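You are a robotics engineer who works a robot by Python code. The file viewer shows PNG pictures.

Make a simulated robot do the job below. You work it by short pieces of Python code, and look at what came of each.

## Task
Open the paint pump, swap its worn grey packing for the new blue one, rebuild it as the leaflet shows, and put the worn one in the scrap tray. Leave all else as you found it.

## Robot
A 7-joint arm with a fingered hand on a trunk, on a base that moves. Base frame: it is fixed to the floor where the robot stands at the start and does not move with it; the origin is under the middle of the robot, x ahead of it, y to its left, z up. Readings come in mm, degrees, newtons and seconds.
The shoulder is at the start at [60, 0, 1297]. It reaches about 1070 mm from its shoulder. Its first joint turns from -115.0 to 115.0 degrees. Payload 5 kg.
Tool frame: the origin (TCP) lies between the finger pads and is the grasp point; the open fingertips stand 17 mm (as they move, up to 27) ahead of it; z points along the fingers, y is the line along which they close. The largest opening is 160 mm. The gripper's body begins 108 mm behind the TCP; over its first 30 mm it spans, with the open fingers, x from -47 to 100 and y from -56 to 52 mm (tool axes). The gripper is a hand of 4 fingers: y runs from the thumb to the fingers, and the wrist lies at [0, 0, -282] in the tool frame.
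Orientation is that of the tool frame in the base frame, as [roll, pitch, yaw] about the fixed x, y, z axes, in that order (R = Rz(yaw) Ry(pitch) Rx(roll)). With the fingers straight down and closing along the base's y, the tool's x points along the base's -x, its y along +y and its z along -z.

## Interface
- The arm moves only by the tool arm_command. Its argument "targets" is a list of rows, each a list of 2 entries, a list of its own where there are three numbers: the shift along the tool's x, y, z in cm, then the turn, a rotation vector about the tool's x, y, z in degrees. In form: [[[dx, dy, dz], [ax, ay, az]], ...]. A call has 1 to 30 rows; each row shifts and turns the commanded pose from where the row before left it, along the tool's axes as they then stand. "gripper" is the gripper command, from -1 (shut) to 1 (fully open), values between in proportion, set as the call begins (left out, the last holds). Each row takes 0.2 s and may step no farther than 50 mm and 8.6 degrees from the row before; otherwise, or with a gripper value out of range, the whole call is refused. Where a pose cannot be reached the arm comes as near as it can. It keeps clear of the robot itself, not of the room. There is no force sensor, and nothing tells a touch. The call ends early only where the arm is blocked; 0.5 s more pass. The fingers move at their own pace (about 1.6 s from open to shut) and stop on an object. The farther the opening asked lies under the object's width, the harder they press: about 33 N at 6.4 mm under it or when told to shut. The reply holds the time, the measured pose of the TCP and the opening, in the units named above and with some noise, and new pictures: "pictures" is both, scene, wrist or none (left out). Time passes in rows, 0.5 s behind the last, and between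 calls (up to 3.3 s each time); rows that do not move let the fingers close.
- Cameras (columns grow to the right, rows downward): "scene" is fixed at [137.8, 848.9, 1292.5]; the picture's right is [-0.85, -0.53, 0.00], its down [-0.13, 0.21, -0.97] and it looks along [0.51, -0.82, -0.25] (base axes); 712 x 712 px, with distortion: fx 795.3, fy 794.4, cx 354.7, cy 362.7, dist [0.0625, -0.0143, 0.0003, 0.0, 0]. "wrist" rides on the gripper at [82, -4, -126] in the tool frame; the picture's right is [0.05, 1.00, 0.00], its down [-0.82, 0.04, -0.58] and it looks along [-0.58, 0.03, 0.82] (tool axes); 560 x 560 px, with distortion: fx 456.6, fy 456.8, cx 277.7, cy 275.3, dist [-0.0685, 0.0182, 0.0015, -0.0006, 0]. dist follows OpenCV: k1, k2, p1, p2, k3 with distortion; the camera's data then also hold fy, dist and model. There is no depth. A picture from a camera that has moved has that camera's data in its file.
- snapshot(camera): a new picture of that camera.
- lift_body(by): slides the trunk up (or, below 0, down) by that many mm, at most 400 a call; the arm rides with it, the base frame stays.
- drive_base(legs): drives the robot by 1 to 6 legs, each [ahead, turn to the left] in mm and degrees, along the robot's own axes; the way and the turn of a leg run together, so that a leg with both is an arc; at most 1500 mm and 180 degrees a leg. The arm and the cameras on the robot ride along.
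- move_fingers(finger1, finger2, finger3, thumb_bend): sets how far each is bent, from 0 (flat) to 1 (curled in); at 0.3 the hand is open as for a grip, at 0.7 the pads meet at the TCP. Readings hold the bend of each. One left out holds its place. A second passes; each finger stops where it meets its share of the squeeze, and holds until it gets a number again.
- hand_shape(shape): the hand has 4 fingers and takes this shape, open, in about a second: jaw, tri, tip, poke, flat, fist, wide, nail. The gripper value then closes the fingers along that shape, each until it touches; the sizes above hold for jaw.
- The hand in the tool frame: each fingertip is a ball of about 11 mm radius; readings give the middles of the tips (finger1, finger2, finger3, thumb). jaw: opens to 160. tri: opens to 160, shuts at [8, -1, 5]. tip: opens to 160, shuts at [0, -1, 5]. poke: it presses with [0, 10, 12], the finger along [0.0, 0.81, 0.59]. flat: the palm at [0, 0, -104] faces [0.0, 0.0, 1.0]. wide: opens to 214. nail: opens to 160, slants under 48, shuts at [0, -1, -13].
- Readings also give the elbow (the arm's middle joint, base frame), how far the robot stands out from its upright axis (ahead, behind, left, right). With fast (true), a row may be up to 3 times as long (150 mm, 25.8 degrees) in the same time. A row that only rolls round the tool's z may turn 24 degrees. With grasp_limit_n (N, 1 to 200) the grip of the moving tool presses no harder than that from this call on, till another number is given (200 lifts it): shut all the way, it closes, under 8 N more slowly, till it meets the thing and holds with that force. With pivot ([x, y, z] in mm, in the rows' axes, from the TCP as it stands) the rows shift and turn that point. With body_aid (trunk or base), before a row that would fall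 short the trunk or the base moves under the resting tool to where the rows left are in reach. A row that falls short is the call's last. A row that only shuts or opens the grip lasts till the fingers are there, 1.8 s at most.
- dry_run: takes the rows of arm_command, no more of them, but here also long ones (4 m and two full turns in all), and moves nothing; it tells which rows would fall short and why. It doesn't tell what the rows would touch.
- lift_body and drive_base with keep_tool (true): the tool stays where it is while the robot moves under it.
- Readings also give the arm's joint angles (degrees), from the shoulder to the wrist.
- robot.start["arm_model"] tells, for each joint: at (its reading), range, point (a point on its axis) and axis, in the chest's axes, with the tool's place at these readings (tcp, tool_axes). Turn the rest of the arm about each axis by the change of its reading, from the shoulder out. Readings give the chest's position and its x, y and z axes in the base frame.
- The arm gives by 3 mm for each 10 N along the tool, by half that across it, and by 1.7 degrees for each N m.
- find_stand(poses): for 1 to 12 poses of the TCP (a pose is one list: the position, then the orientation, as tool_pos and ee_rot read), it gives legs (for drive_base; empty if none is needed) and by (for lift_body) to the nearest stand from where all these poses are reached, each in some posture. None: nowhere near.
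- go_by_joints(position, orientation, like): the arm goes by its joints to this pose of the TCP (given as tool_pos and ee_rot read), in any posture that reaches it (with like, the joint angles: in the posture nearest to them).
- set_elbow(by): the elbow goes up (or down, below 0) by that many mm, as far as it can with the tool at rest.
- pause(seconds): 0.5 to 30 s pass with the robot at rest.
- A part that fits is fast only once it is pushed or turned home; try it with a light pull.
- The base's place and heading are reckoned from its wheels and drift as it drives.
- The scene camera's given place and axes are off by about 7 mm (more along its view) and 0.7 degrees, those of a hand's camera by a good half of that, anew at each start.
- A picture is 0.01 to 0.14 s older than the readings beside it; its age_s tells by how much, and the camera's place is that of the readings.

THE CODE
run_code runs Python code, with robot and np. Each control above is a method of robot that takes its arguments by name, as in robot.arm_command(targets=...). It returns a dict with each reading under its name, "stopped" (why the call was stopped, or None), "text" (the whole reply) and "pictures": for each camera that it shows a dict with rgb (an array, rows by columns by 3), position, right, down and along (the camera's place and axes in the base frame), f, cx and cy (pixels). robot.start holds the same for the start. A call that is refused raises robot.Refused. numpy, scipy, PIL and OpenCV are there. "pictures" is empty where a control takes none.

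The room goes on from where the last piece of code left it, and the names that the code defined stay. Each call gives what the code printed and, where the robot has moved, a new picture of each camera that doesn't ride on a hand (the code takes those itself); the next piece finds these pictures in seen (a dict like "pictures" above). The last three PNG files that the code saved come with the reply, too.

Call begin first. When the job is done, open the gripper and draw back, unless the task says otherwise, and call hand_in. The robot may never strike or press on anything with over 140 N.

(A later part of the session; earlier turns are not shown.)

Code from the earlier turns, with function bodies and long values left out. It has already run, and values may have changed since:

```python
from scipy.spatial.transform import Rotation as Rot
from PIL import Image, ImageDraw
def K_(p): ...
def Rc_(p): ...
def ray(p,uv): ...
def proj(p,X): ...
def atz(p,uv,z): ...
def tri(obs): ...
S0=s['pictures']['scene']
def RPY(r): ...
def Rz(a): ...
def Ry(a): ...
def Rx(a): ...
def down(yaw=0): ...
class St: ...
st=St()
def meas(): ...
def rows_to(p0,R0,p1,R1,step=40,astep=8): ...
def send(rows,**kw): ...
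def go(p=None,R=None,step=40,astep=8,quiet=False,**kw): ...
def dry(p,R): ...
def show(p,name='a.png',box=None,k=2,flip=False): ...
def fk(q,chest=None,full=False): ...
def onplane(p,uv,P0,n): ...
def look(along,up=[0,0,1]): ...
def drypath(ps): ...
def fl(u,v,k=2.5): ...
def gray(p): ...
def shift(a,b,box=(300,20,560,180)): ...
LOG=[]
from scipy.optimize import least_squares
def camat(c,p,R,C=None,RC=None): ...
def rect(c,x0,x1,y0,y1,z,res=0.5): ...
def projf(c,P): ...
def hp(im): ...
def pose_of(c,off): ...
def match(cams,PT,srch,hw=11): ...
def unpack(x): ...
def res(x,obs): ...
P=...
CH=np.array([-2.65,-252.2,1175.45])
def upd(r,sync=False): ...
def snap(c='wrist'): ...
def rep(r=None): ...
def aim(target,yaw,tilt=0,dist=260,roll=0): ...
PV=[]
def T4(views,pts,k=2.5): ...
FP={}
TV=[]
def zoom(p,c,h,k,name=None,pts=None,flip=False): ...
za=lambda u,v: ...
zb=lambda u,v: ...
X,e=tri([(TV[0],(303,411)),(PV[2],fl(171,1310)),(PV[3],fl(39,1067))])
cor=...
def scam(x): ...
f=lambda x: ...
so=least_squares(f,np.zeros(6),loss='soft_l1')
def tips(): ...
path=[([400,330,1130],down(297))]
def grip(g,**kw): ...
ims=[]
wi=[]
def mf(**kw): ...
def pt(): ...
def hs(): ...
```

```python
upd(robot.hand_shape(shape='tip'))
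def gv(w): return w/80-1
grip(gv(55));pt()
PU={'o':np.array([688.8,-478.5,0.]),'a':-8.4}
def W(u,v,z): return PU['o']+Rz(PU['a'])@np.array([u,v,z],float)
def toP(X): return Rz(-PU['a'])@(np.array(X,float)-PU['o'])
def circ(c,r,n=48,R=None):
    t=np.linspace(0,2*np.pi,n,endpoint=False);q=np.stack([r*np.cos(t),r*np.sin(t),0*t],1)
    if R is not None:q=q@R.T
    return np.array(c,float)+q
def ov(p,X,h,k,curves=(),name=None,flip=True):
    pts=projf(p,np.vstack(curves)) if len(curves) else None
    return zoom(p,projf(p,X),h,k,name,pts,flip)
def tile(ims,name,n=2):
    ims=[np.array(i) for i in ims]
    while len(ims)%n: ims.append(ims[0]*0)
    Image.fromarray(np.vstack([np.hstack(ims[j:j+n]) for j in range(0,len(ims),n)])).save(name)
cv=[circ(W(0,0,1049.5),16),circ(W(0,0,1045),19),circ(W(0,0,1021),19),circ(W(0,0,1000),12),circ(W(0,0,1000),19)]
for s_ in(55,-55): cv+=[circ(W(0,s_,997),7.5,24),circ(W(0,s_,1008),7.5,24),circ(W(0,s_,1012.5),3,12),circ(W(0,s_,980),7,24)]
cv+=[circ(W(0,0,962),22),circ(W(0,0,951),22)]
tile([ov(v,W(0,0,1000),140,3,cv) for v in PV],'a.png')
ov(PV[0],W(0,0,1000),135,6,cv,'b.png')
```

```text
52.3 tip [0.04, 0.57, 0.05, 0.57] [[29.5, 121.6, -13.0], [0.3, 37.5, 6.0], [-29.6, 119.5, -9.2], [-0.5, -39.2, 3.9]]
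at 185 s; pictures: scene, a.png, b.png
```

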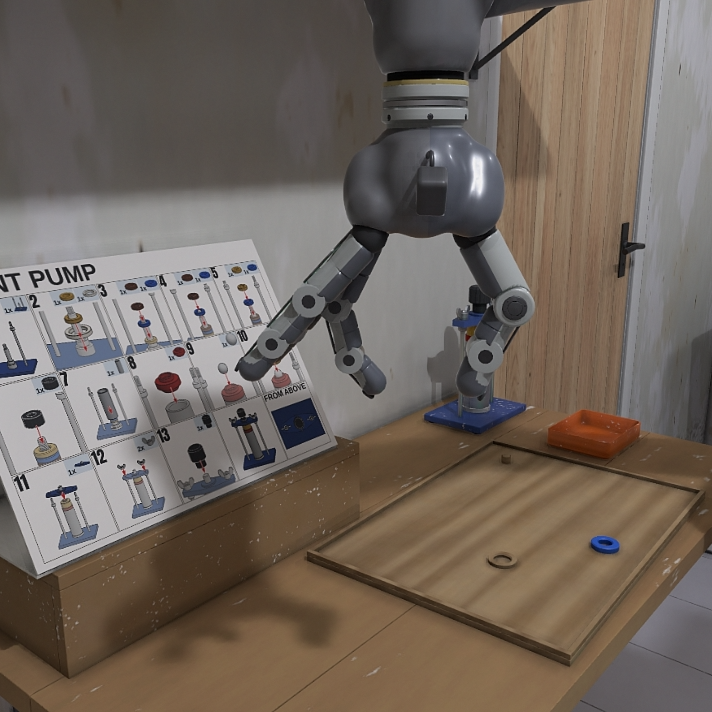

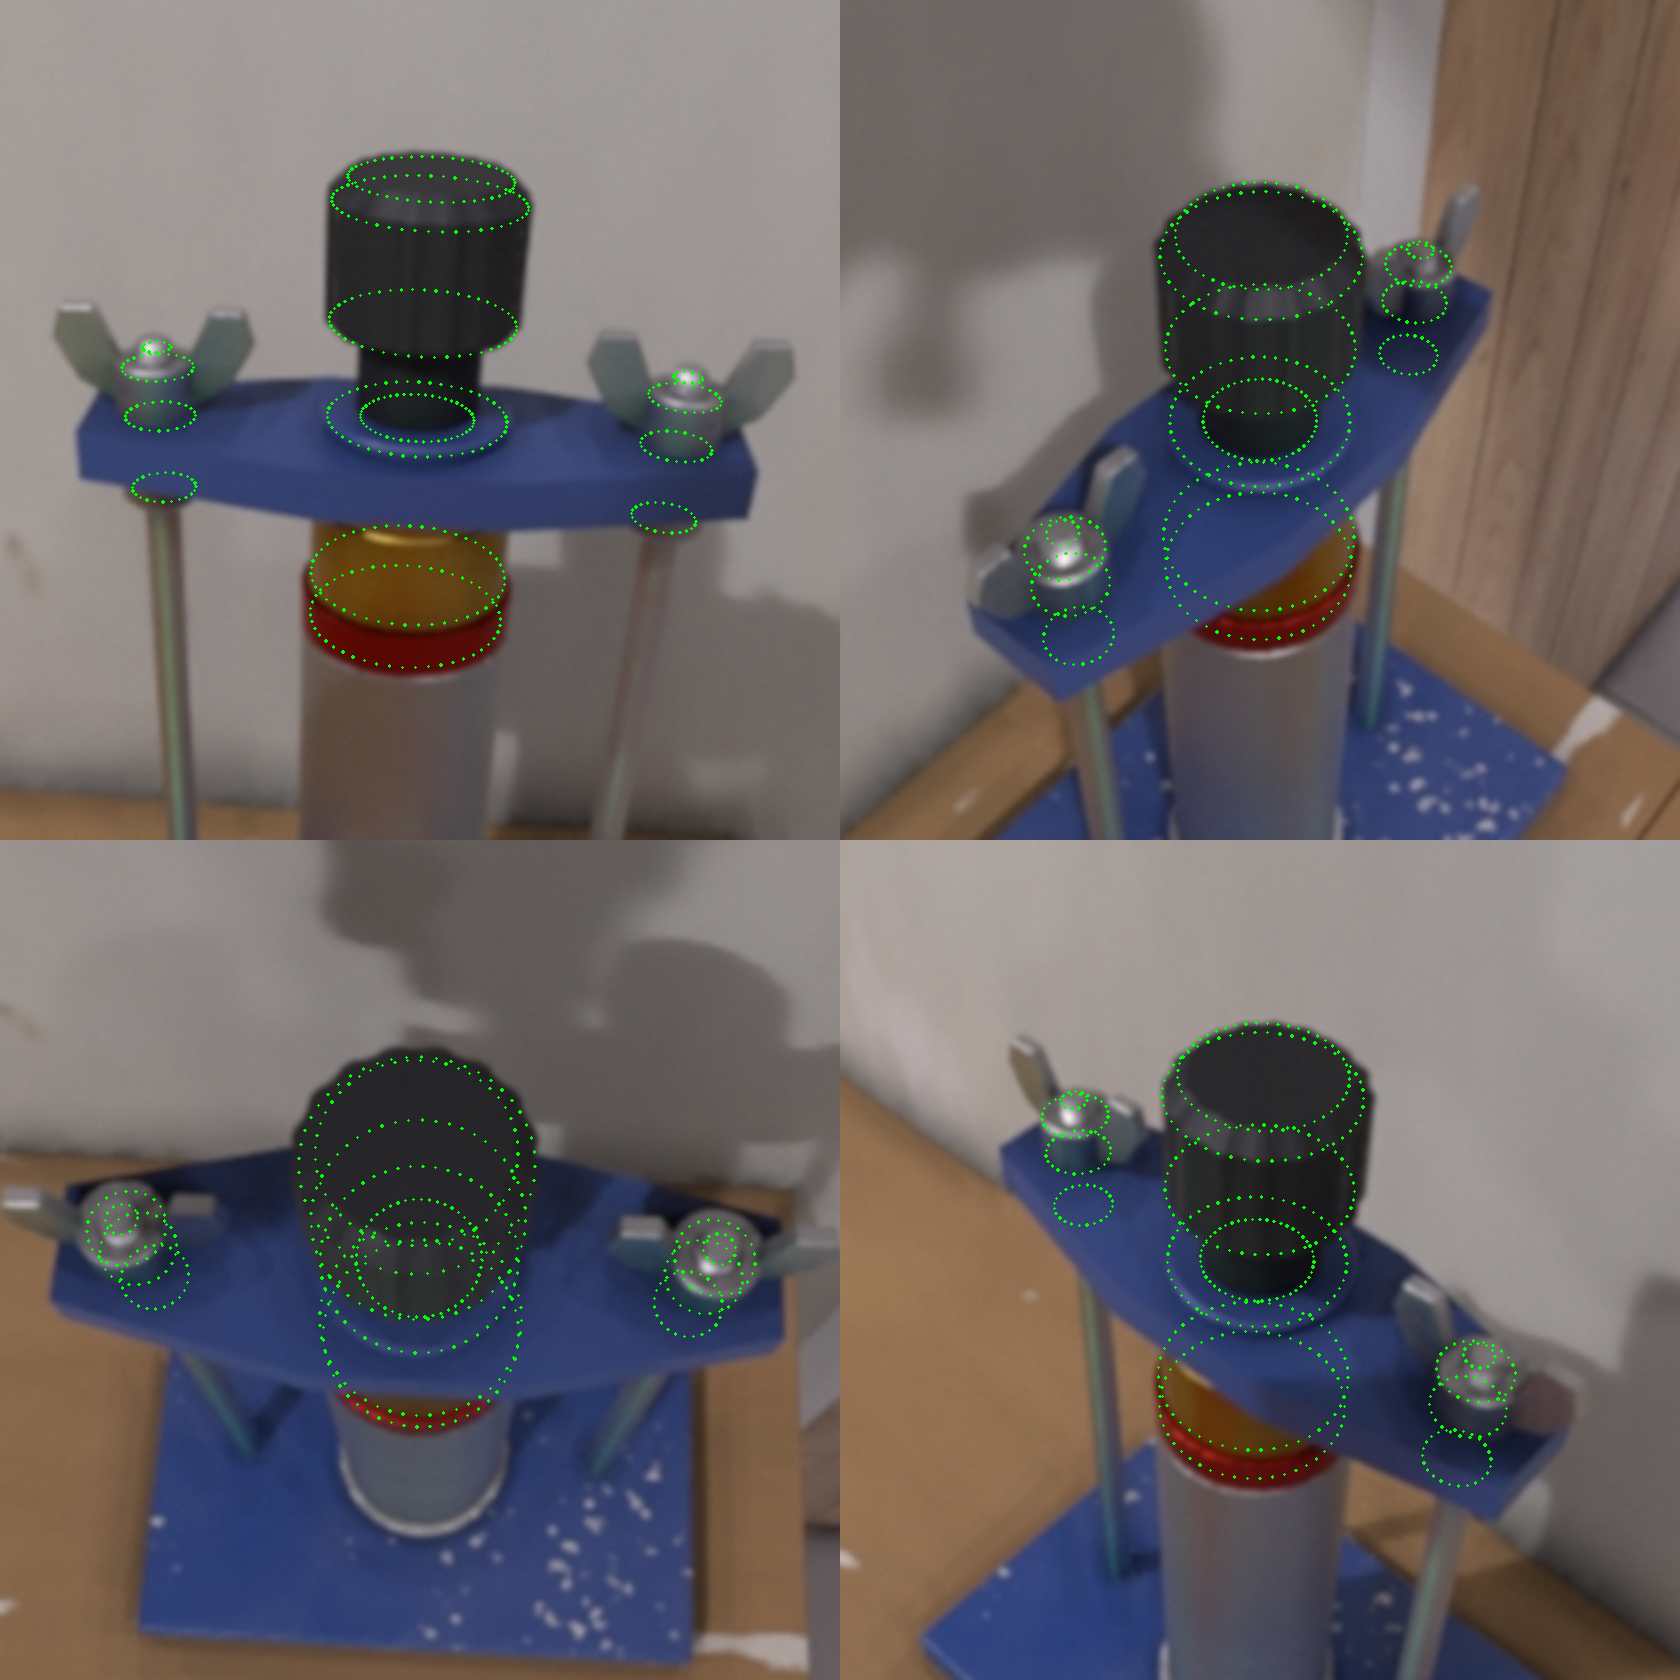

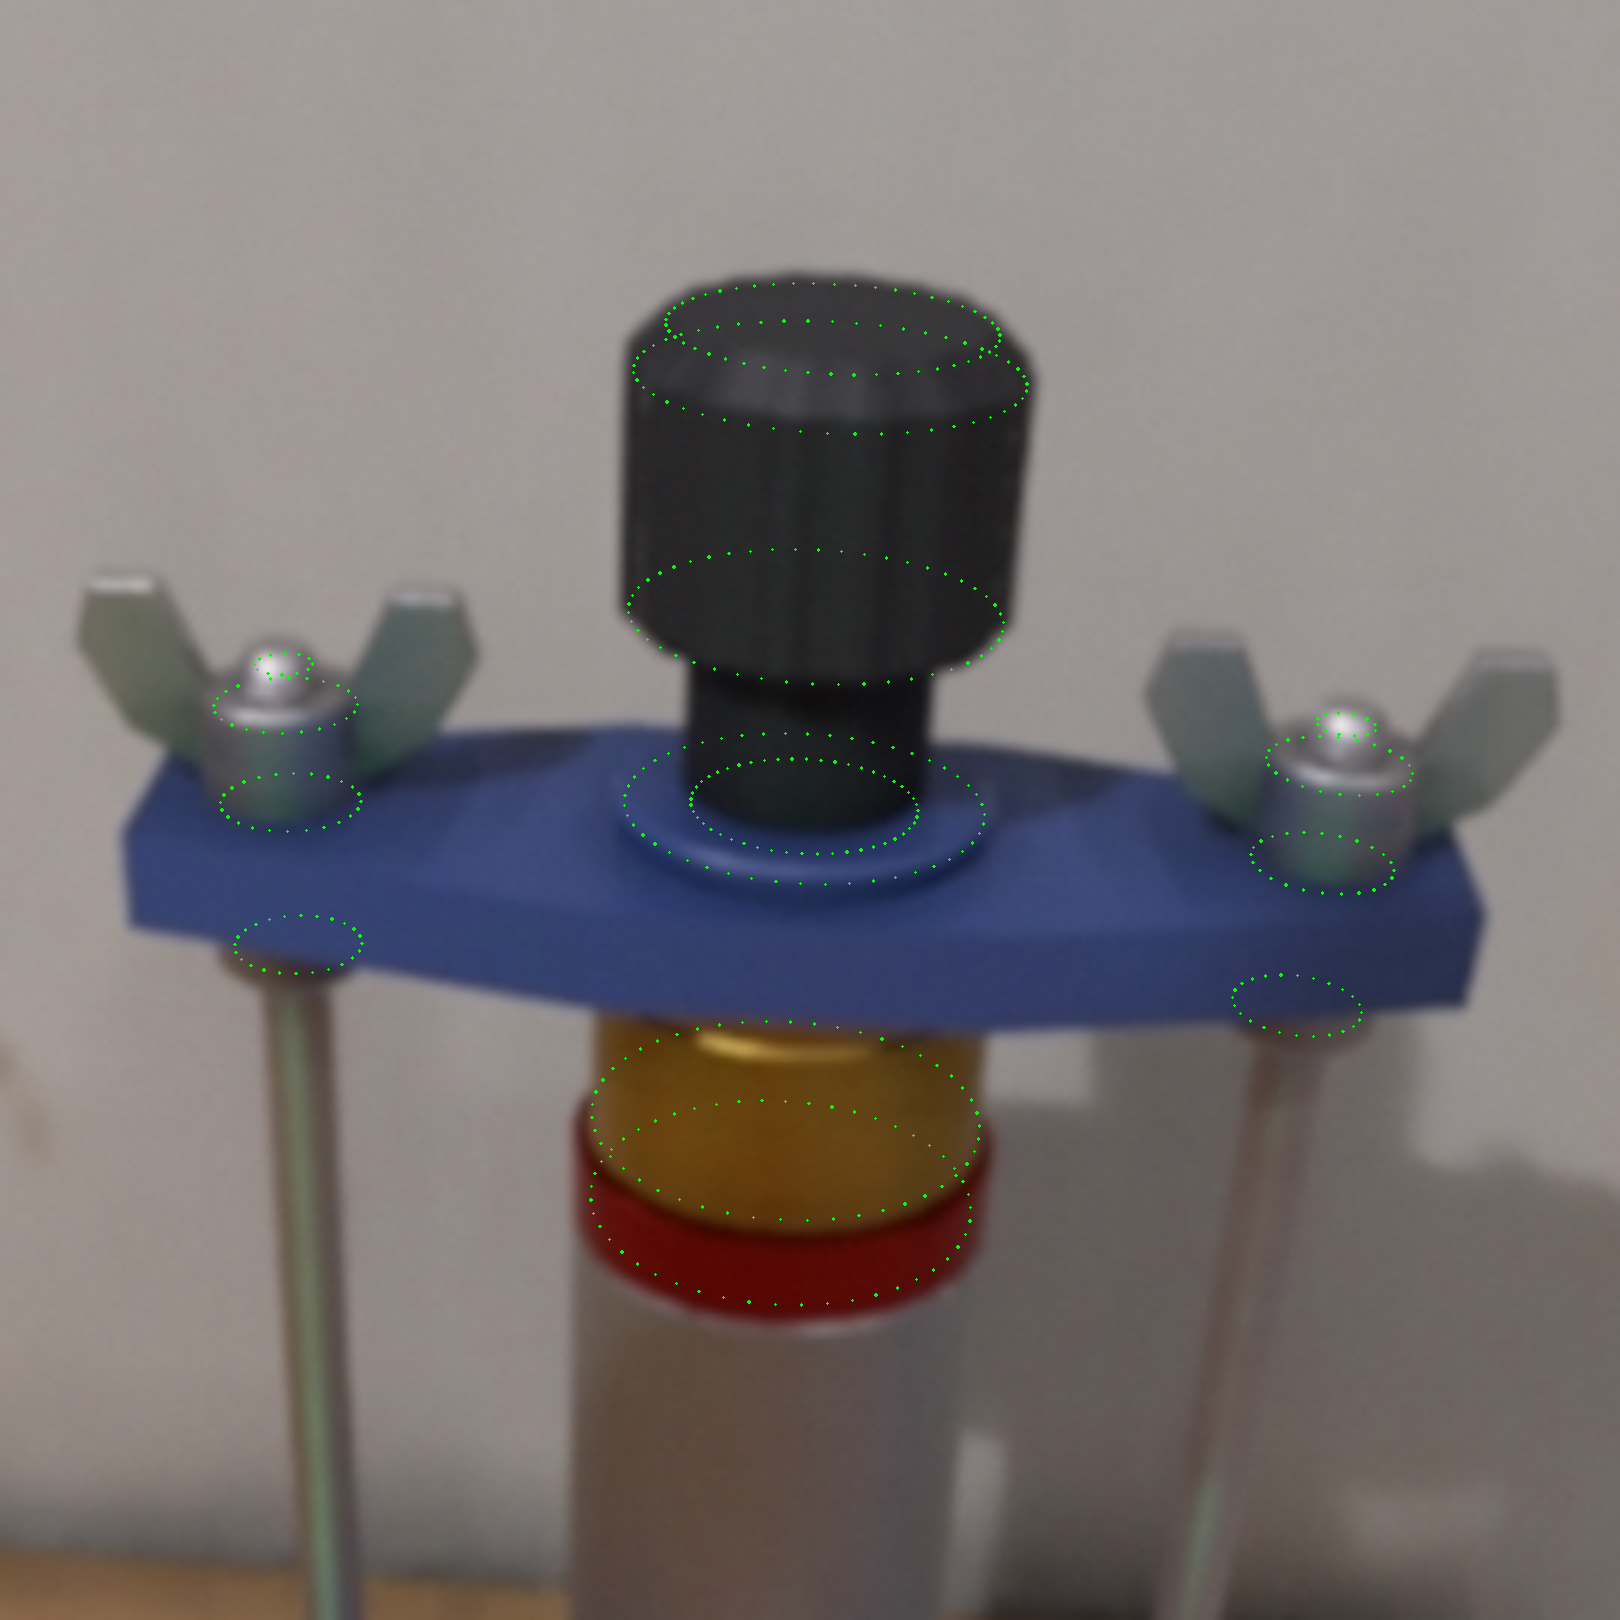

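```python
YF=360+PU['a']
def goto(p,R=None,tol=0.45,n=3,step=40,astep=8,quiet=False,**kw):
    p=np.array(p,float);R=st.R if R is None else R
    r=go(p,R,step,astep,quiet=True,**kw)
    for i in range(n):
        if r['stopped']: break
        e=st.e-p
        if not quiet: print('  e',e)
        if np.abs(e).max()<tol: break
        r=go(st.p-0.8*e,R,quiet=True)
    if not quiet: print('goto',p,'e',st.e-p,'cmd-p',st.p-p,'rot',Rot.from_matrix(st.eR@R.T).as_rotvec(degrees=True),'q',st.last['joint angles'],'w',st.last['width'])
    return r
path=[([480,-200,1120],down(330)),(W(-100,0,1110),down(YF)),(W(0,0,1085),down(YF))]
if drypath(path):
    for p,R in path[:-1]: go(p,R)
    goto(*path[-1])
    K0=snap()
    cv=[circ(W(0,0,1051),16.5),circ(W(0,0,1047),20),circ(W(0,0,1021),20)]
    for s_ in(56,-56): cv+=[circ(W(0,s_,997),8,24),circ(W(0,s_,1009),8,24)]
    ov(K0,W(0,0,1020),170,4,cv,'a.png')
```

```text
every row is in reach

t 188.6 est [ 480.52 -201.02 1120.2 ] err [ 0.52 -1.02  0.2 ] [ 0.46 -0.2  -0.01] w 53.2 q [-25.4, 3.7, -11.8, 115.6, -18.3, 71.2, -73.3] elbz 1556.2 
t 190.7 est [ 589.81 -466.31 1112.76] err [-0.06 -2.42  2.76] [-0.12  0.16 -0.09] w 53.4 q [-0.9, 25.5, -20.8, 88.8, -13.4, 79.9, -132.4] elbz 1510.7 
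  e [0.2  0.53 2.15]
  e [0.17 0.73 0.21]
  e [ 0.7  -0.63  0.38]
goto [ 688.8 -478.5 1085. ] e [ 0.28  0.54 -0.05] cmd-p [-0.86 -0.5  -2.19] rot [ 0.03 -0.15 -0.09] q [2.4, 41.5, -17.9, 66.6, -13.2, 87.5, -133.2] w 53.4
at 193 s; pictures: scene, a.png
```

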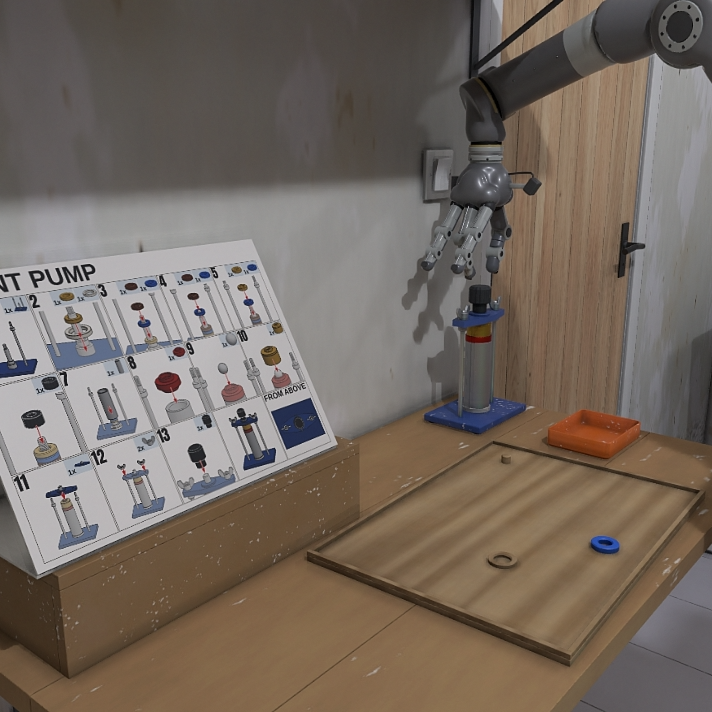

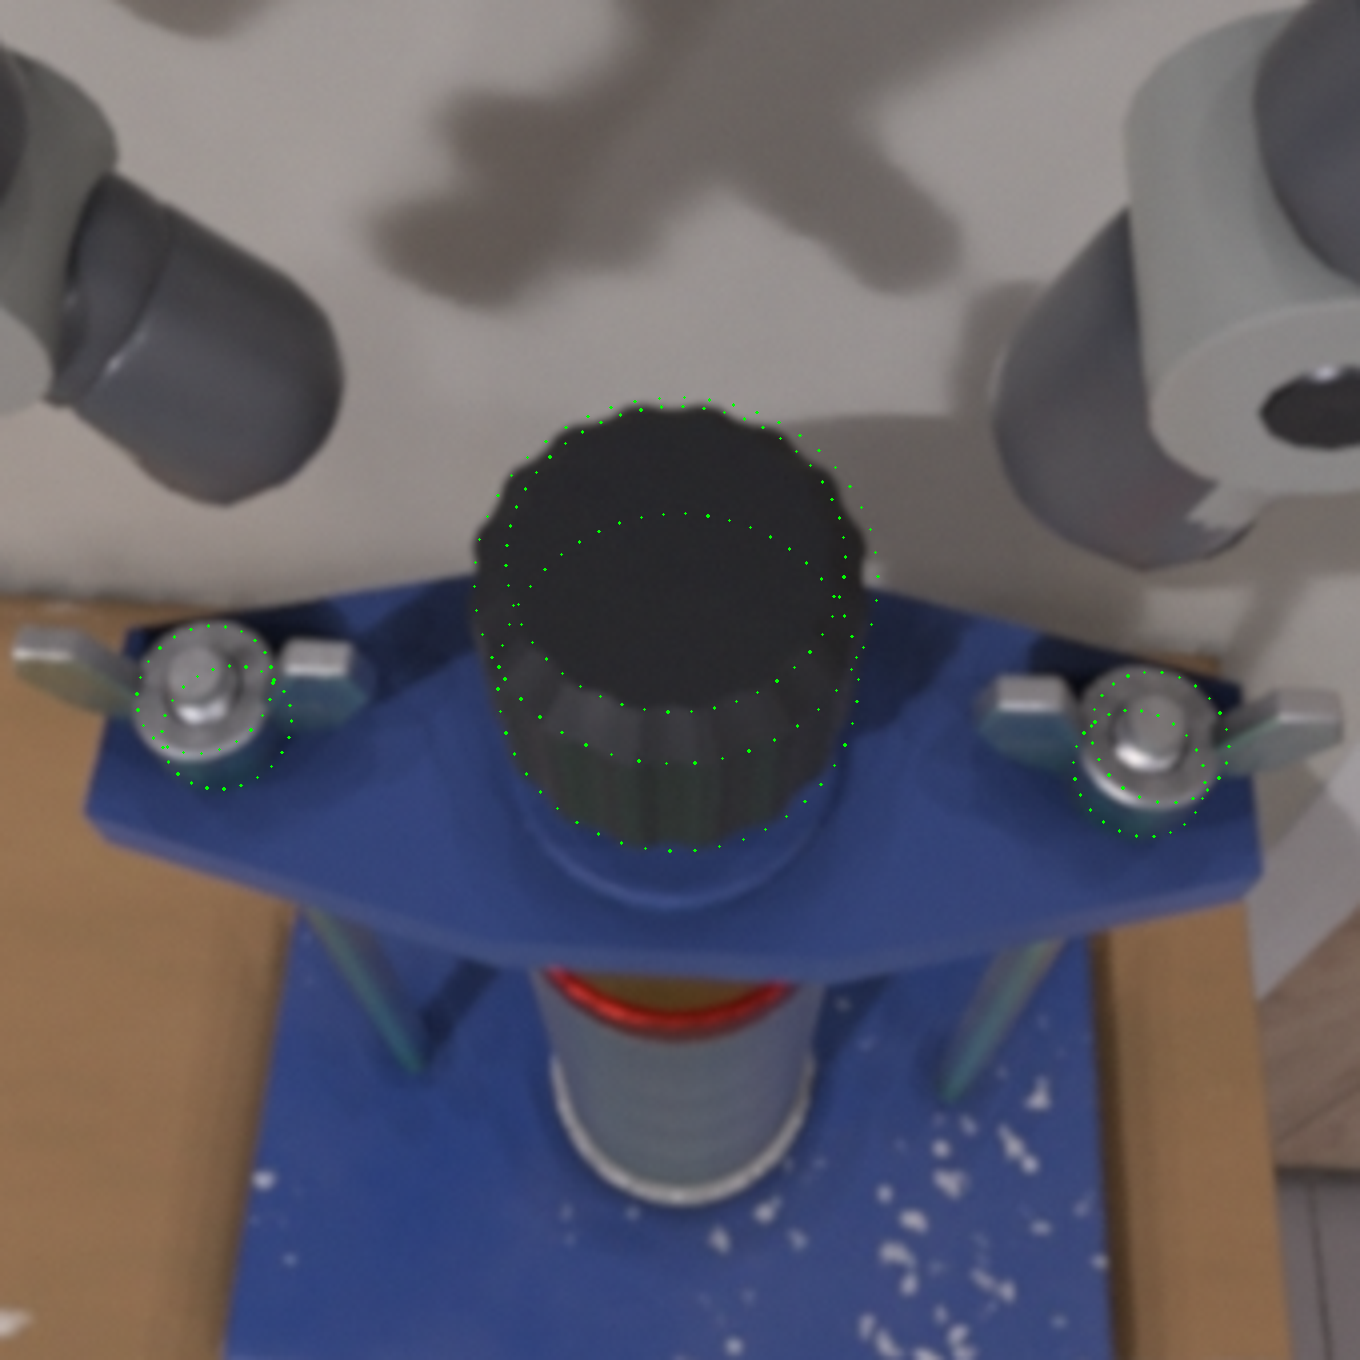

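```python
PU['o']=W(-0.2,0.4,0)
goto(W(0,0,1043.5),step=10)
A0=snap();SA0=snap('scene')
grip(-1,grasp_limit_n=10);upd(robot.pause(seconds=1));pt();print(st.e)
A1=snap();SA1=snap('scene')
go(st.p+[0,0,4],step=1);pt()
A2=snap();SA2=snap('scene')
tile([ov(v,W(0,0,1020),170,2,cv) for v in (A0,A1,A2)],'a.png',3)
tile([zoom(v,(480,350),90,3) for v in (SA0,SA1,SA2)],'b.png',3)
```

```text
e [0.13 0.72 0.31]
  e [0.31 0.68 1.11]
  e [-0.44 -0.47  1.13]
goto [ 688.66 -478.08 1043.5 ] e [ 0.4  -0.81  0.02] cmd-p [-0.   -0.75 -2.04] rot [-0.   -0.16 -0.1 ] q [1.8, 43.4, -18.6, 69.8, -9.6, 81.4, -131.9] w 53.4
35.7 tip [0.26, 0.61, 0.2, 0.61] [[30.2, 95.1, 4.6], [0.1, 28.1, 6.5], [-29.6, 102.7, 1.6], [0.1, -29.9, 3.9]]
[ 689.05 -478.86 1043.36]
t 198.8 est [ 688.72 -478.48 1043.8 ] err [ 0.06  0.34 -1.66] [ 0.09 -0.03 -0.09] w 35.2 q [1.8, 43.4, -18.6, 69.7, -9.7, 81.7, -132.0] elbz 1432.0 
35.2 tip [0.26, 0.61, 0.27, 0.61] [[30.2, 95.1, 4.6], [0.1, 28.1, 6.5], [-29.9, 94.4, 3.7], [0.1, -29.9, 3.9]]
at 199 s; pictures: scene, b.png
```

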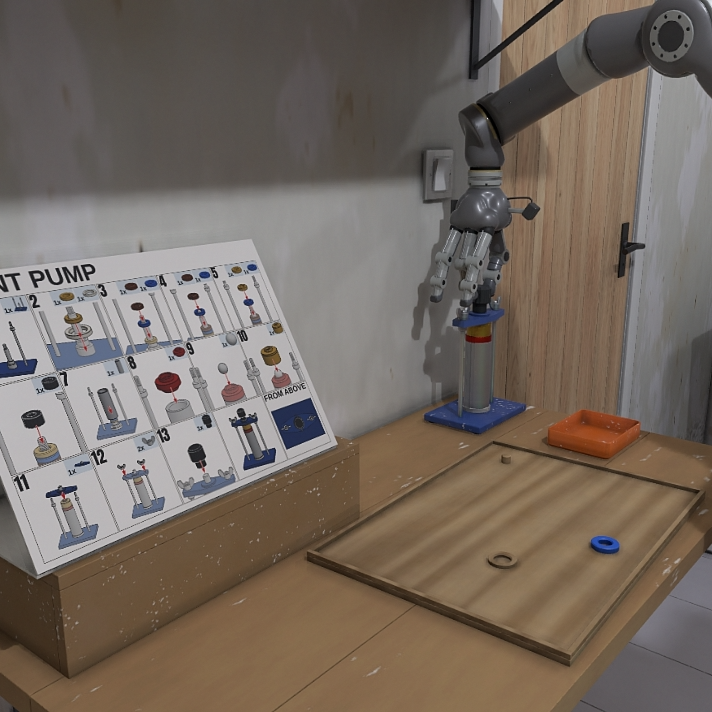

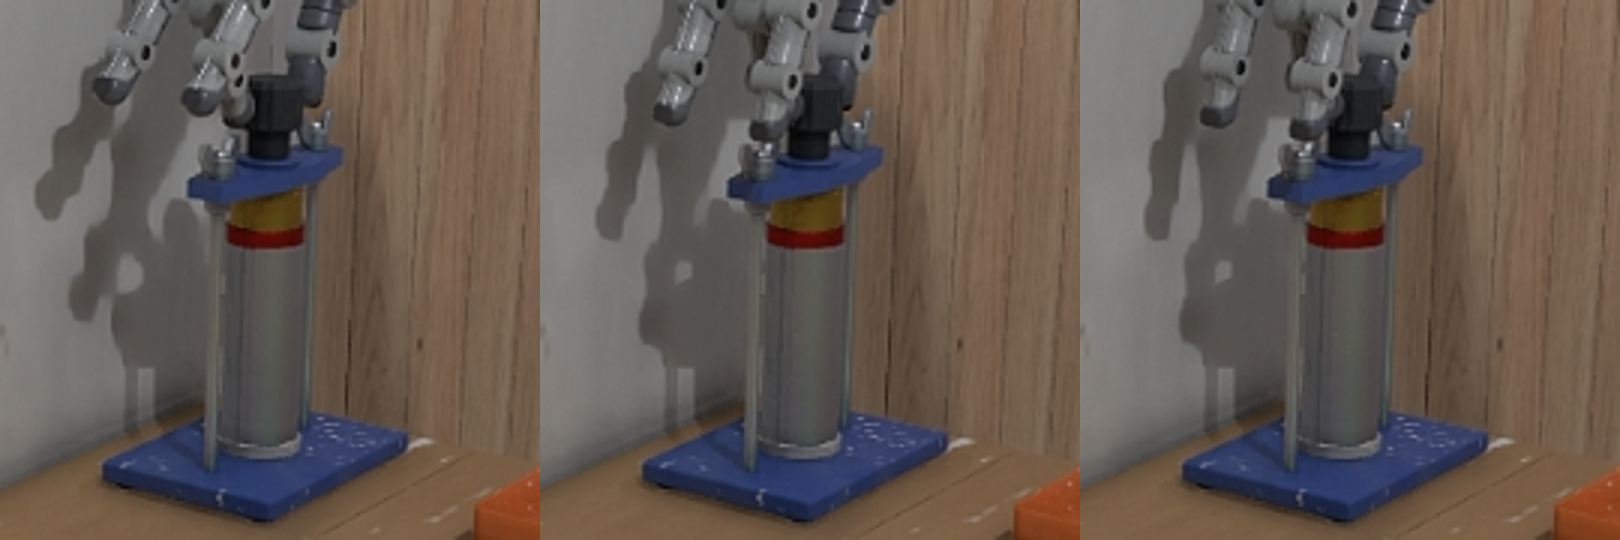

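```python
go(st.p+[0,0,4],step=1);pt()
A3=snap();SA3=snap('scene')
tile([ov(v,W(0,0,1020),170,2,cv) for v in (A0,A1,A2,A3)],'c.png',2)
tile([zoom(v,(480,350),90,4) for v in (SA2,SA3)],'d.png',2)
```

```text
t 200.1 est [ 688.95 -478.97 1050.97] err [ 0.3  -0.15  1.51] [-0.05 -0.18 -0.01] w 35.2 q [1.8, 43.0, -18.6, 69.3, -10.2, 82.4, -132.2] elbz 1433.2 
35.2 tip [0.27, 0.61, 0.27, 0.61] [[30.2, 95.1, 4.6], [0.1, 28.1, 6.5], [-29.9, 94.4, 3.7], [0.1, -29.9, 3.9]]
at 200 s; pictures: scene, c.png, d.png
```

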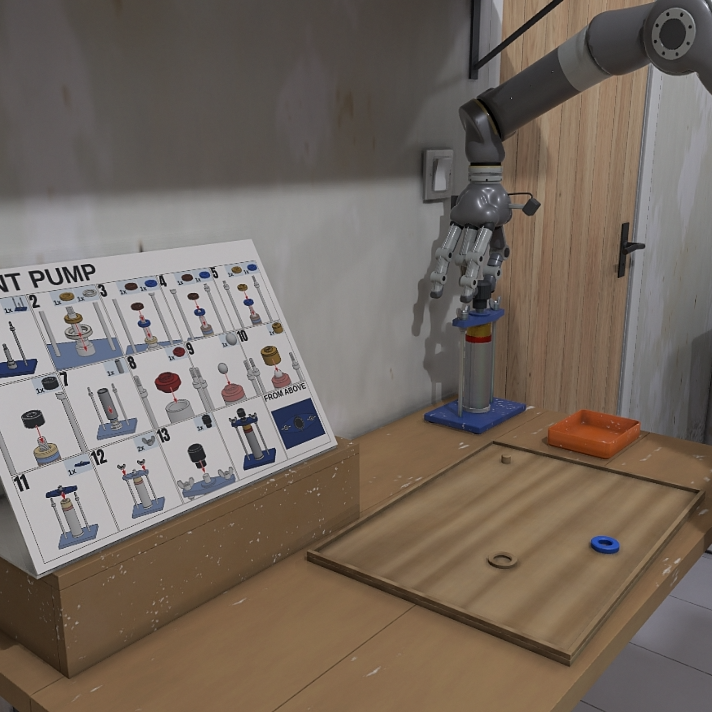

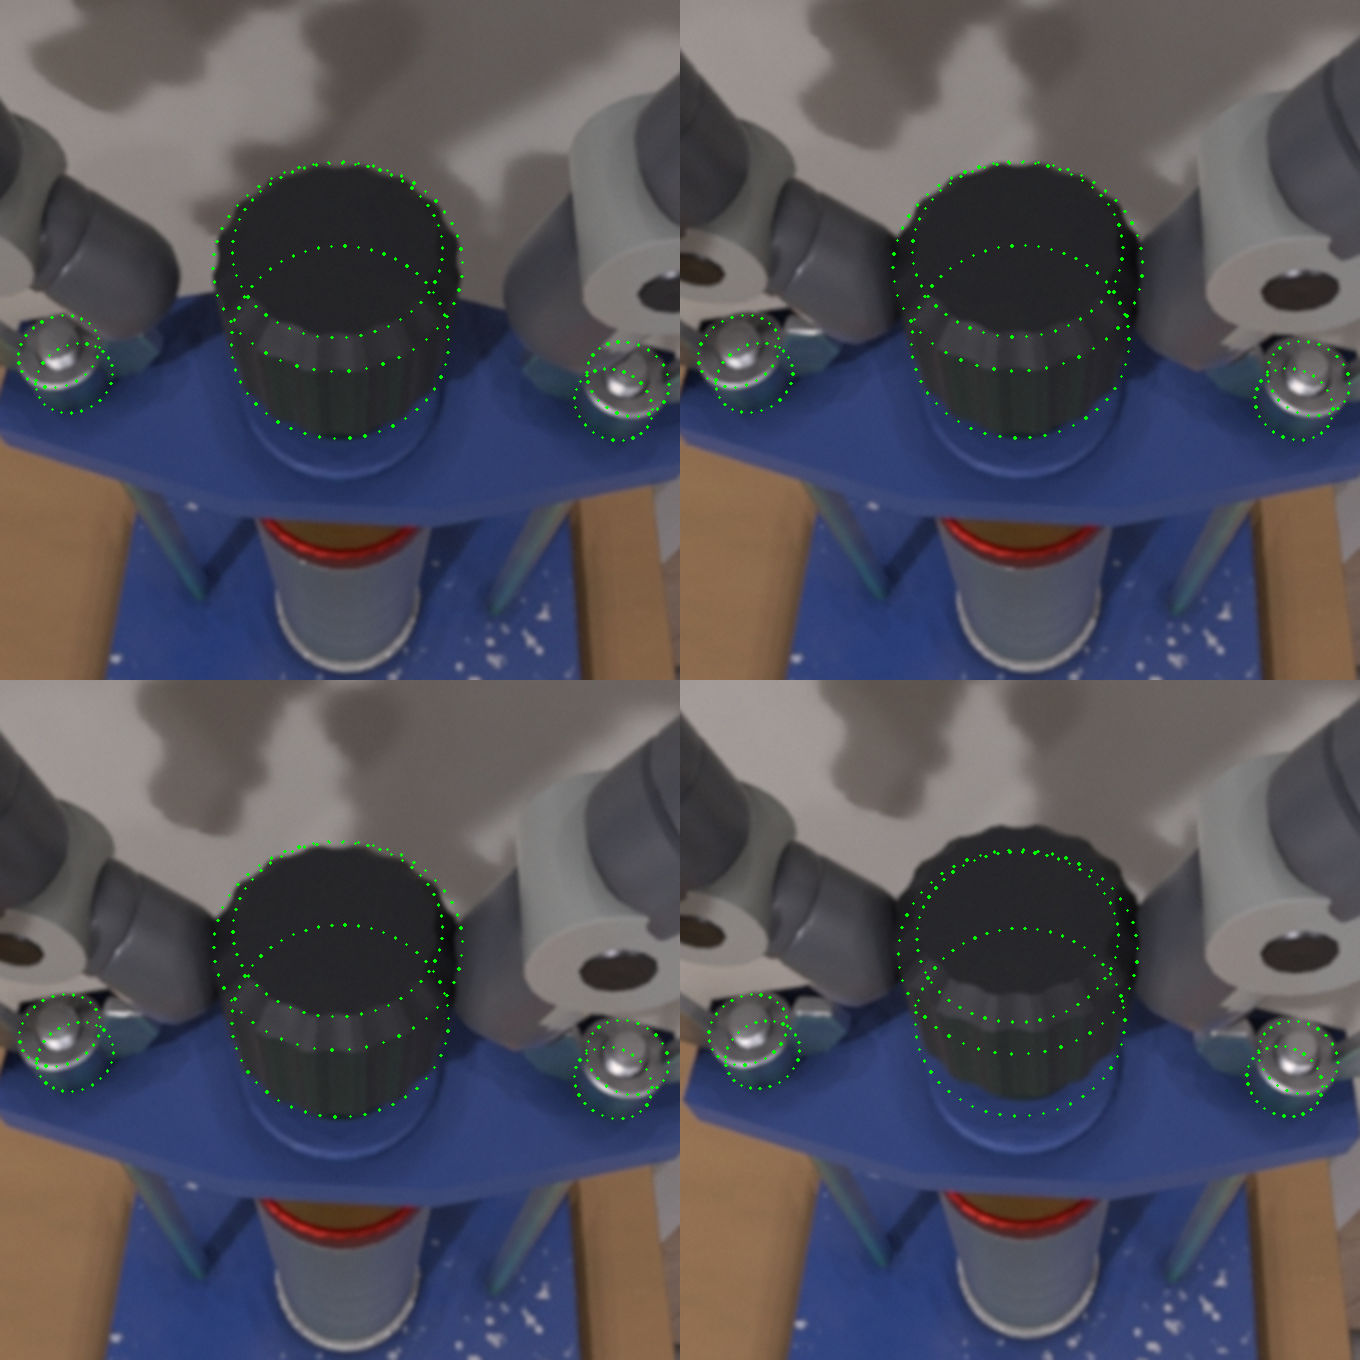

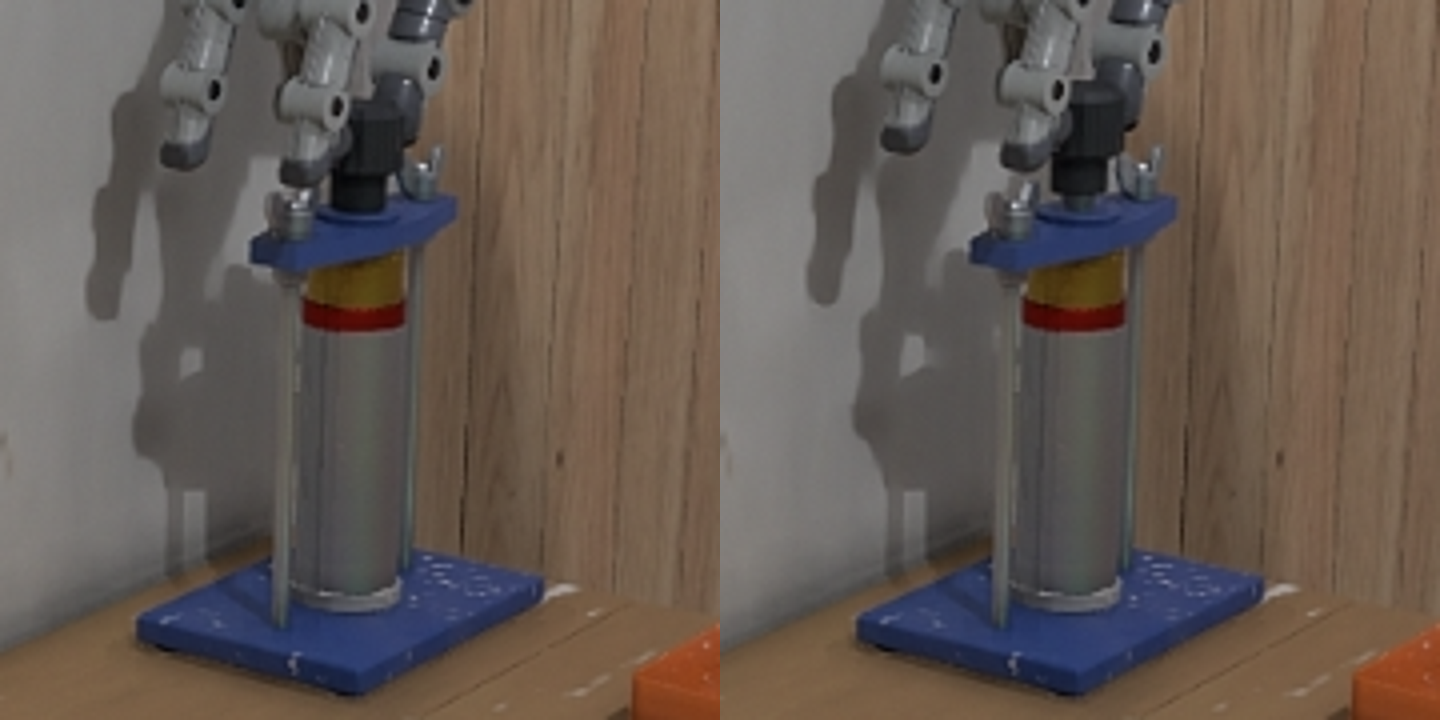

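```python
go(st.p+[0,0,25],step=5)
A4=snap();SA4=snap('scene')
path=[(W(-120,0,1090),down(YF)),(W(-200,400,1000),down(YF)),(W(-200,540,880),down(YF))]
if drypath(path):
    for p,R in path: go(p,R,step=30)
    A5=snap();SA5=snap('scene')
    def TL(x,y,z): return st.e+st.eR@np.array([x,y,z],float)
    cv=[circ(TL(0,0,-7.5),16.5),circ(TL(0,0,-3.5),20),circ(TL(0,0,22.5),20),circ(TL(0,0,42),12.5)]
    tile([ov(A5,TL(0,0,10),120,3,cv),ov(SA5,TL(0,0,20),60,6,cv,flip=False)],'a.png')
    zoom(SA4,(480,320),50,8,'b.png')
```

```text
t 201.4 est [ 689.64 -477.41 1076.27] err [0.98 1.41 1.81] [-0.05 -0.13 -0.03] w 35.2 q [1.8, 42.0, -18.7, 67.3, -12.1, 86.2, -133.1] elbz 1442.8 
every row is in reach

t 202.9 est [ 570.1  -459.47 1091.07] err [0.15 1.08 1.07] [-0.01 -0.26 -0.05] w 35.2 q [-0.4, 23.1, -19.4, 95.4, -12.0, 73.8, -130.2] elbz 1517.9 
t 206.1 est [ 550.7   -52.35 1002.39] err [1.46 0.79 2.39] [-0.22 -0.08 -0.15] w 35.3 q [-37.4, 26.7, -10.0, 103.3, -10.3, 59.0, -78.9] elbz 1506.0 
t 207.9 est [569.97  85.2  882.06] err [ 0.28 -0.15  2.06] [-0.18 -0.02 -0.13] w 35.3 q [-45.9, 47.2, -7.8, 87.5, -6.4, 53.5, -67.0] elbz 1410.9
at 208 s; pictures: scene, a.png, b.png
```

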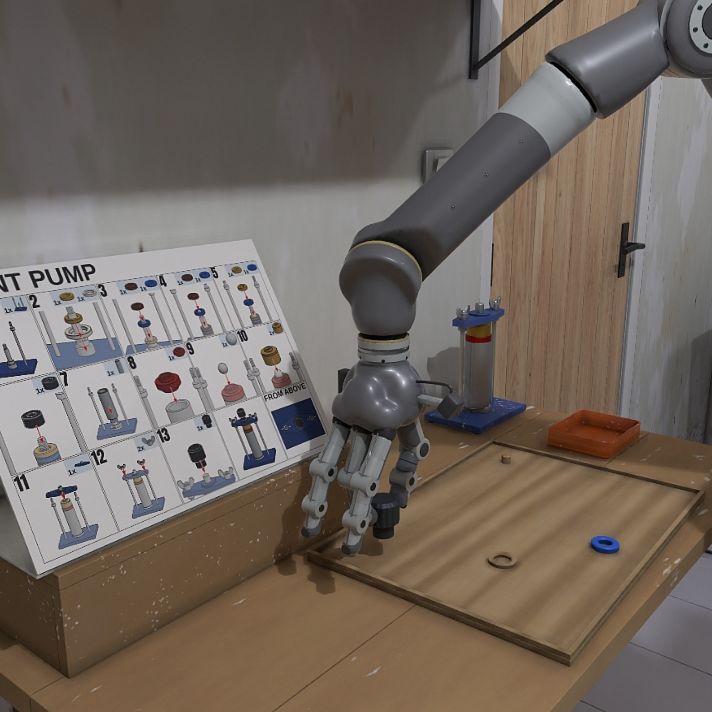

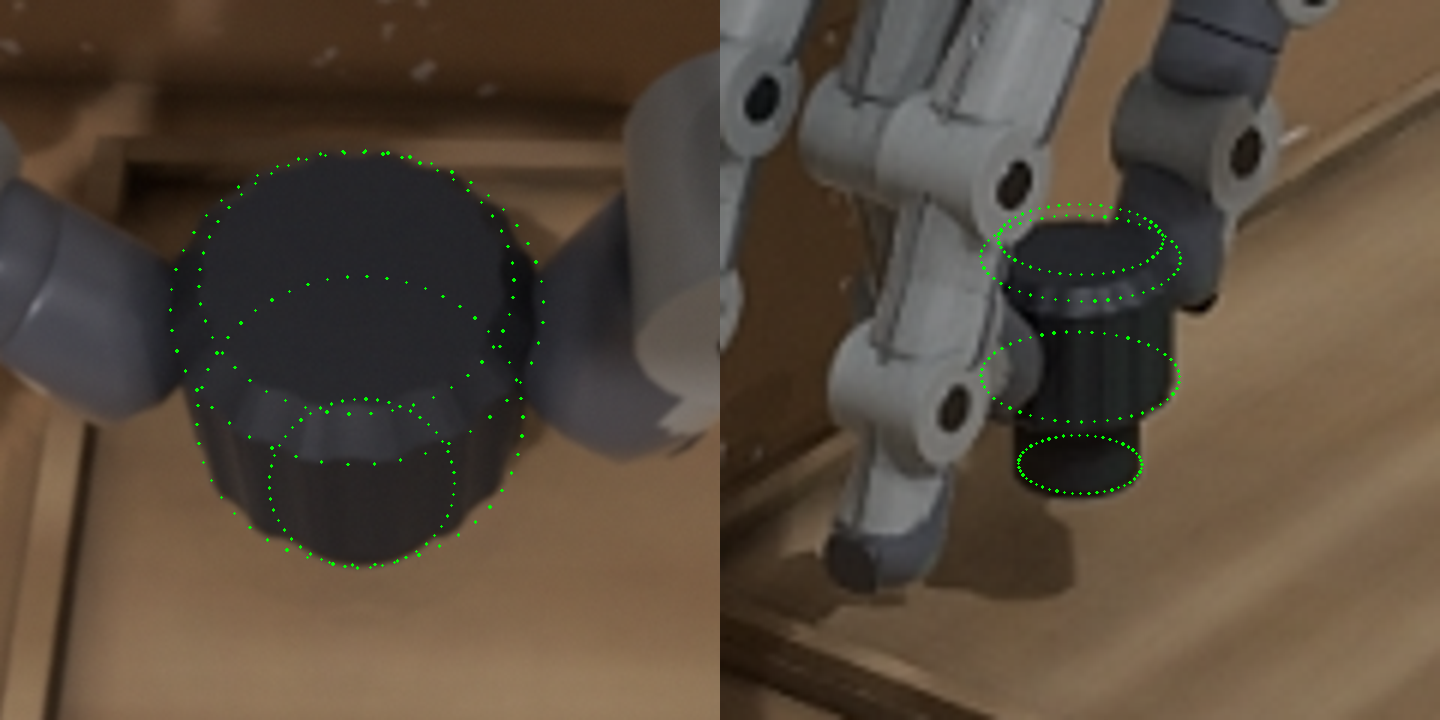

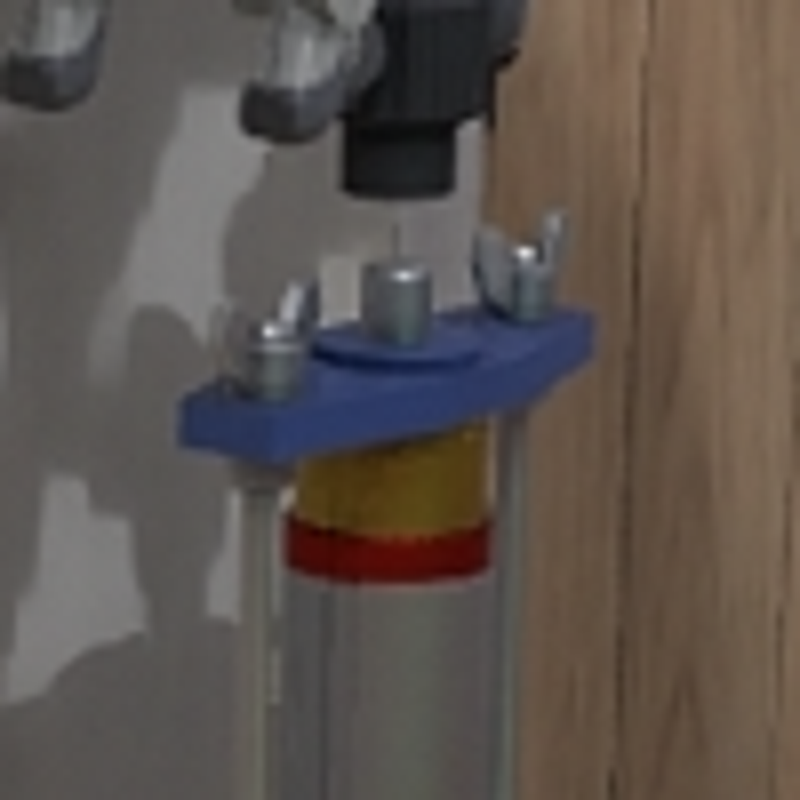

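```python
for t,d_,p_ in LOG[-45:]: print(t,d_,p_)
print(st.last['chest position'],st.last['trunk travel left (down, up)'],st.last['chest axes'],CH)
```

```text
146.1 [-0.07  0.91  0.54] [ 480.07   59.69 1099.06]
148.0 [-0.07  0.91  0.5 ] [ 480.07   59.69 1099.1 ]
148.9 [-0.17  0.91  0.5 ] [ 480.07   59.69 1099.1 ]
151.8 [-0.07  0.91  0.5 ] [ 480.07   59.69 1099.1 ]
153.3 [-0.07  0.91  0.5 ] [ 480.07   59.69 1099.1 ]
155.0 [-0.07  0.91  0.5 ] [ 480.07   59.69 1099.1 ]
157.1 [ 0.83  0.95 -0.35] [ 399.17  330.95 1129.15]
158.1 [-1.36  2.53  0.82] [ 399.56  331.37 1128.88]
161.0 [-1.22  2.6   0.72] [ 399.52  331.3  1128.88]
162.0 [-1.22  2.6   0.72] [ 399.52  331.3  1128.88]
163.5 [-1.22  2.6   0.72] [ 399.52  331.3  1128.88]
164.5 [-1.22  2.6   0.72] [ 399.52  331.3  1128.88]
165.4 [-1.22  2.6   0.82] [ 399.52  331.3  1128.88]
168.5 [-1.22  2.6   0.72] [ 399.52  331.3  1128.88]
169.5 [-1.22  2.6   0.82] [ 399.52  331.3  1128.88]
171.0 [-1.22  2.6   0.72] [ 399.52  331.3  1128.88]
172.0 [-1.22  2.6   0.72] [ 399.52  331.3  1128.88]
172.9 [-1.22  2.5   0.72] [ 399.52  331.3  1128.88]
174.2 [-1.22  2.6   0.82] [ 399.52  331.3  1128.88]
175.5 [-1.22  2.6   0.82] [ 399.52  331.3  1128.88]
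176.8 [-1.22  2.6   0.82] [ 399.52  331.3  1128.88]
177.8 [-1.22  2.6   0.82] [ 399.52  331.3  1128.88]
179.1 [-1.22  2.6   0.72] [ 399.52  331.3  1128.88]
180.4 [-1.22  2.6   0.82] [ 399.52  331.3  1128.88]
181.7 [-1.22  2.6   0.82] [ 399.52  331.3  1128.88]
182.6 [-1.22  2.6   0.82] [ 399.52  331.3  1128.88]
185.3 [-1.22  2.6   0.72] [ 399.52  331.3  1128.88]
188.6 [-0.16  0.3   1.2 ] [ 480.56 -201.1  1119.9 ]
190.7 [0.65 0.82 0.86] [ 589.65 -466.52 1112.54]
191.7 [-0.14  0.63 -0.34] [ 689.04 -478.13 1087.24]
192.2 [-0.89  0.62  0.13] [ 689.19 -477.92 1085.17]
192.5 [0.4  0.71 0.69] [ 689.4  -479.31 1085.21]
193.0 [-0.1  -0.19 -0.33] [ 689.1  -477.91 1085.03]
194.3 [1.22 0.47 1.59] [ 688.48 -477.47 1043.41]
194.5 [1.1  0.39 0.52] [ 688.7  -477.49 1044.48]
195.0 [-0.43  0.19  0.36] [ 688.33 -478.59 1044.54]
195.3 [0.86 0.38 1.04] [ 688.84 -478.98 1043.26]
196.8 [0.87 0.48 0.71] [ 688.83 -478.98 1043.19]
197.8 [0.87 0.48 0.71] [ 688.83 -478.98 1043.19]
198.8 [ 1.44 -0.02  1.07] [ 688.36 -478.48 1043.53]
200.1 [-0.6  -0.44 -0.23] [ 689.1  -478.86 1051.03]
201.4 [0.48 0.68 1.64] [ 689.52 -477.58 1075.86]
202.9 [ 1.47 -0.31  1.5 ] [ 569.73 -459.39 1090.7 ]
206.1 [0.27 1.54 1.35] [ 550.63  -52.74 1002.05]
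207.9 [-0.1   0.93  0.19] [570.    84.97 882.01]
[-2.8, -252.2, 1175.1] [-785.0, 205.0] [[0.9934, -0.1143, 0.0], [0.1143, 0.9934, -0.0001], [0.0, 0.0001, 1.0]] [  -2.65 -252.2  1175.45]
at 208 s; pictures: none, as the robot has not moved
```

```python
def resync(a=1.0): st.p=st.p+a*(st.e-st.p)
def goto(p,R=None,tol=0.5,n=3,step=40,astep=8,quiet=False,**kw):
    p=np.array(p,float);R=st.R if R is None else R
    r=go(p,R,step,astep,quiet=True,**kw)
    for i in range(n):
        if r['stopped']: break
        e=st.e-p
        if np.abs(e).max()<tol: break
        if np.abs(e).max()>5: print('LARGE ERR',e);break
        resync(0.8); r=go(p,R,quiet=True)
    if not quiet: print('goto',p,'e',st.e-p,'rot',Rot.from_matrix(st.eR@R.T).as_rotvec(degrees=True),'q',st.last['joint angles'],'w',st.last['width'])
    return r
def lower(zmin,dz=1.0,thr=1.3,verbose=True):
    out=[];base=None
    while st.p[2]>zmin+1e-6:
        go(st.p-[0,0,min(dz,st.p[2]-zmin)],quiet=True);e=st.e-st.p;out.append((round(st.p[2],1),round(st.e[2],1),round(e[0],1),round(e[1],1)))
        if base is None: base=min(e[2],0.6)
        if e[2]-base>thr: break
    if verbose: print([tuple(map(float,o)) for o in out],'w',st.last['width'])
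    return out
resync()
goto(W(-200,540,856),step=10)
lower(844)
A6=snap();SA6=snap('scene');tile([ov(A6,TL(0,0,10),120,3),ov(SA6,TL(0,0,20),60,6,flip=False)],'a.png')
```

```text
goto [569.69  85.35 856.  ] e [0.11 0.05 1.62] rot [ 0.03 -0.07 -0.11] q [-45.4, 49.5, -7.1, 87.4, -5.5, 50.7, -66.3] w 35.3
[(855.0, 855.5, 0.1, 0.0), (854.0, 854.9, 1.1, 0.3), (853.0, 852.9, 0.8, -0.7), (852.0, 853.0, 0.8, -0.7), (851.0, 852.3, 0.4, 0.0), (850.0, 851.5, -0.3, 0.5), (849.0, 850.8, 1.4, -0.8)] w 35.3
at 213 s; pictures: scene, a.png
```

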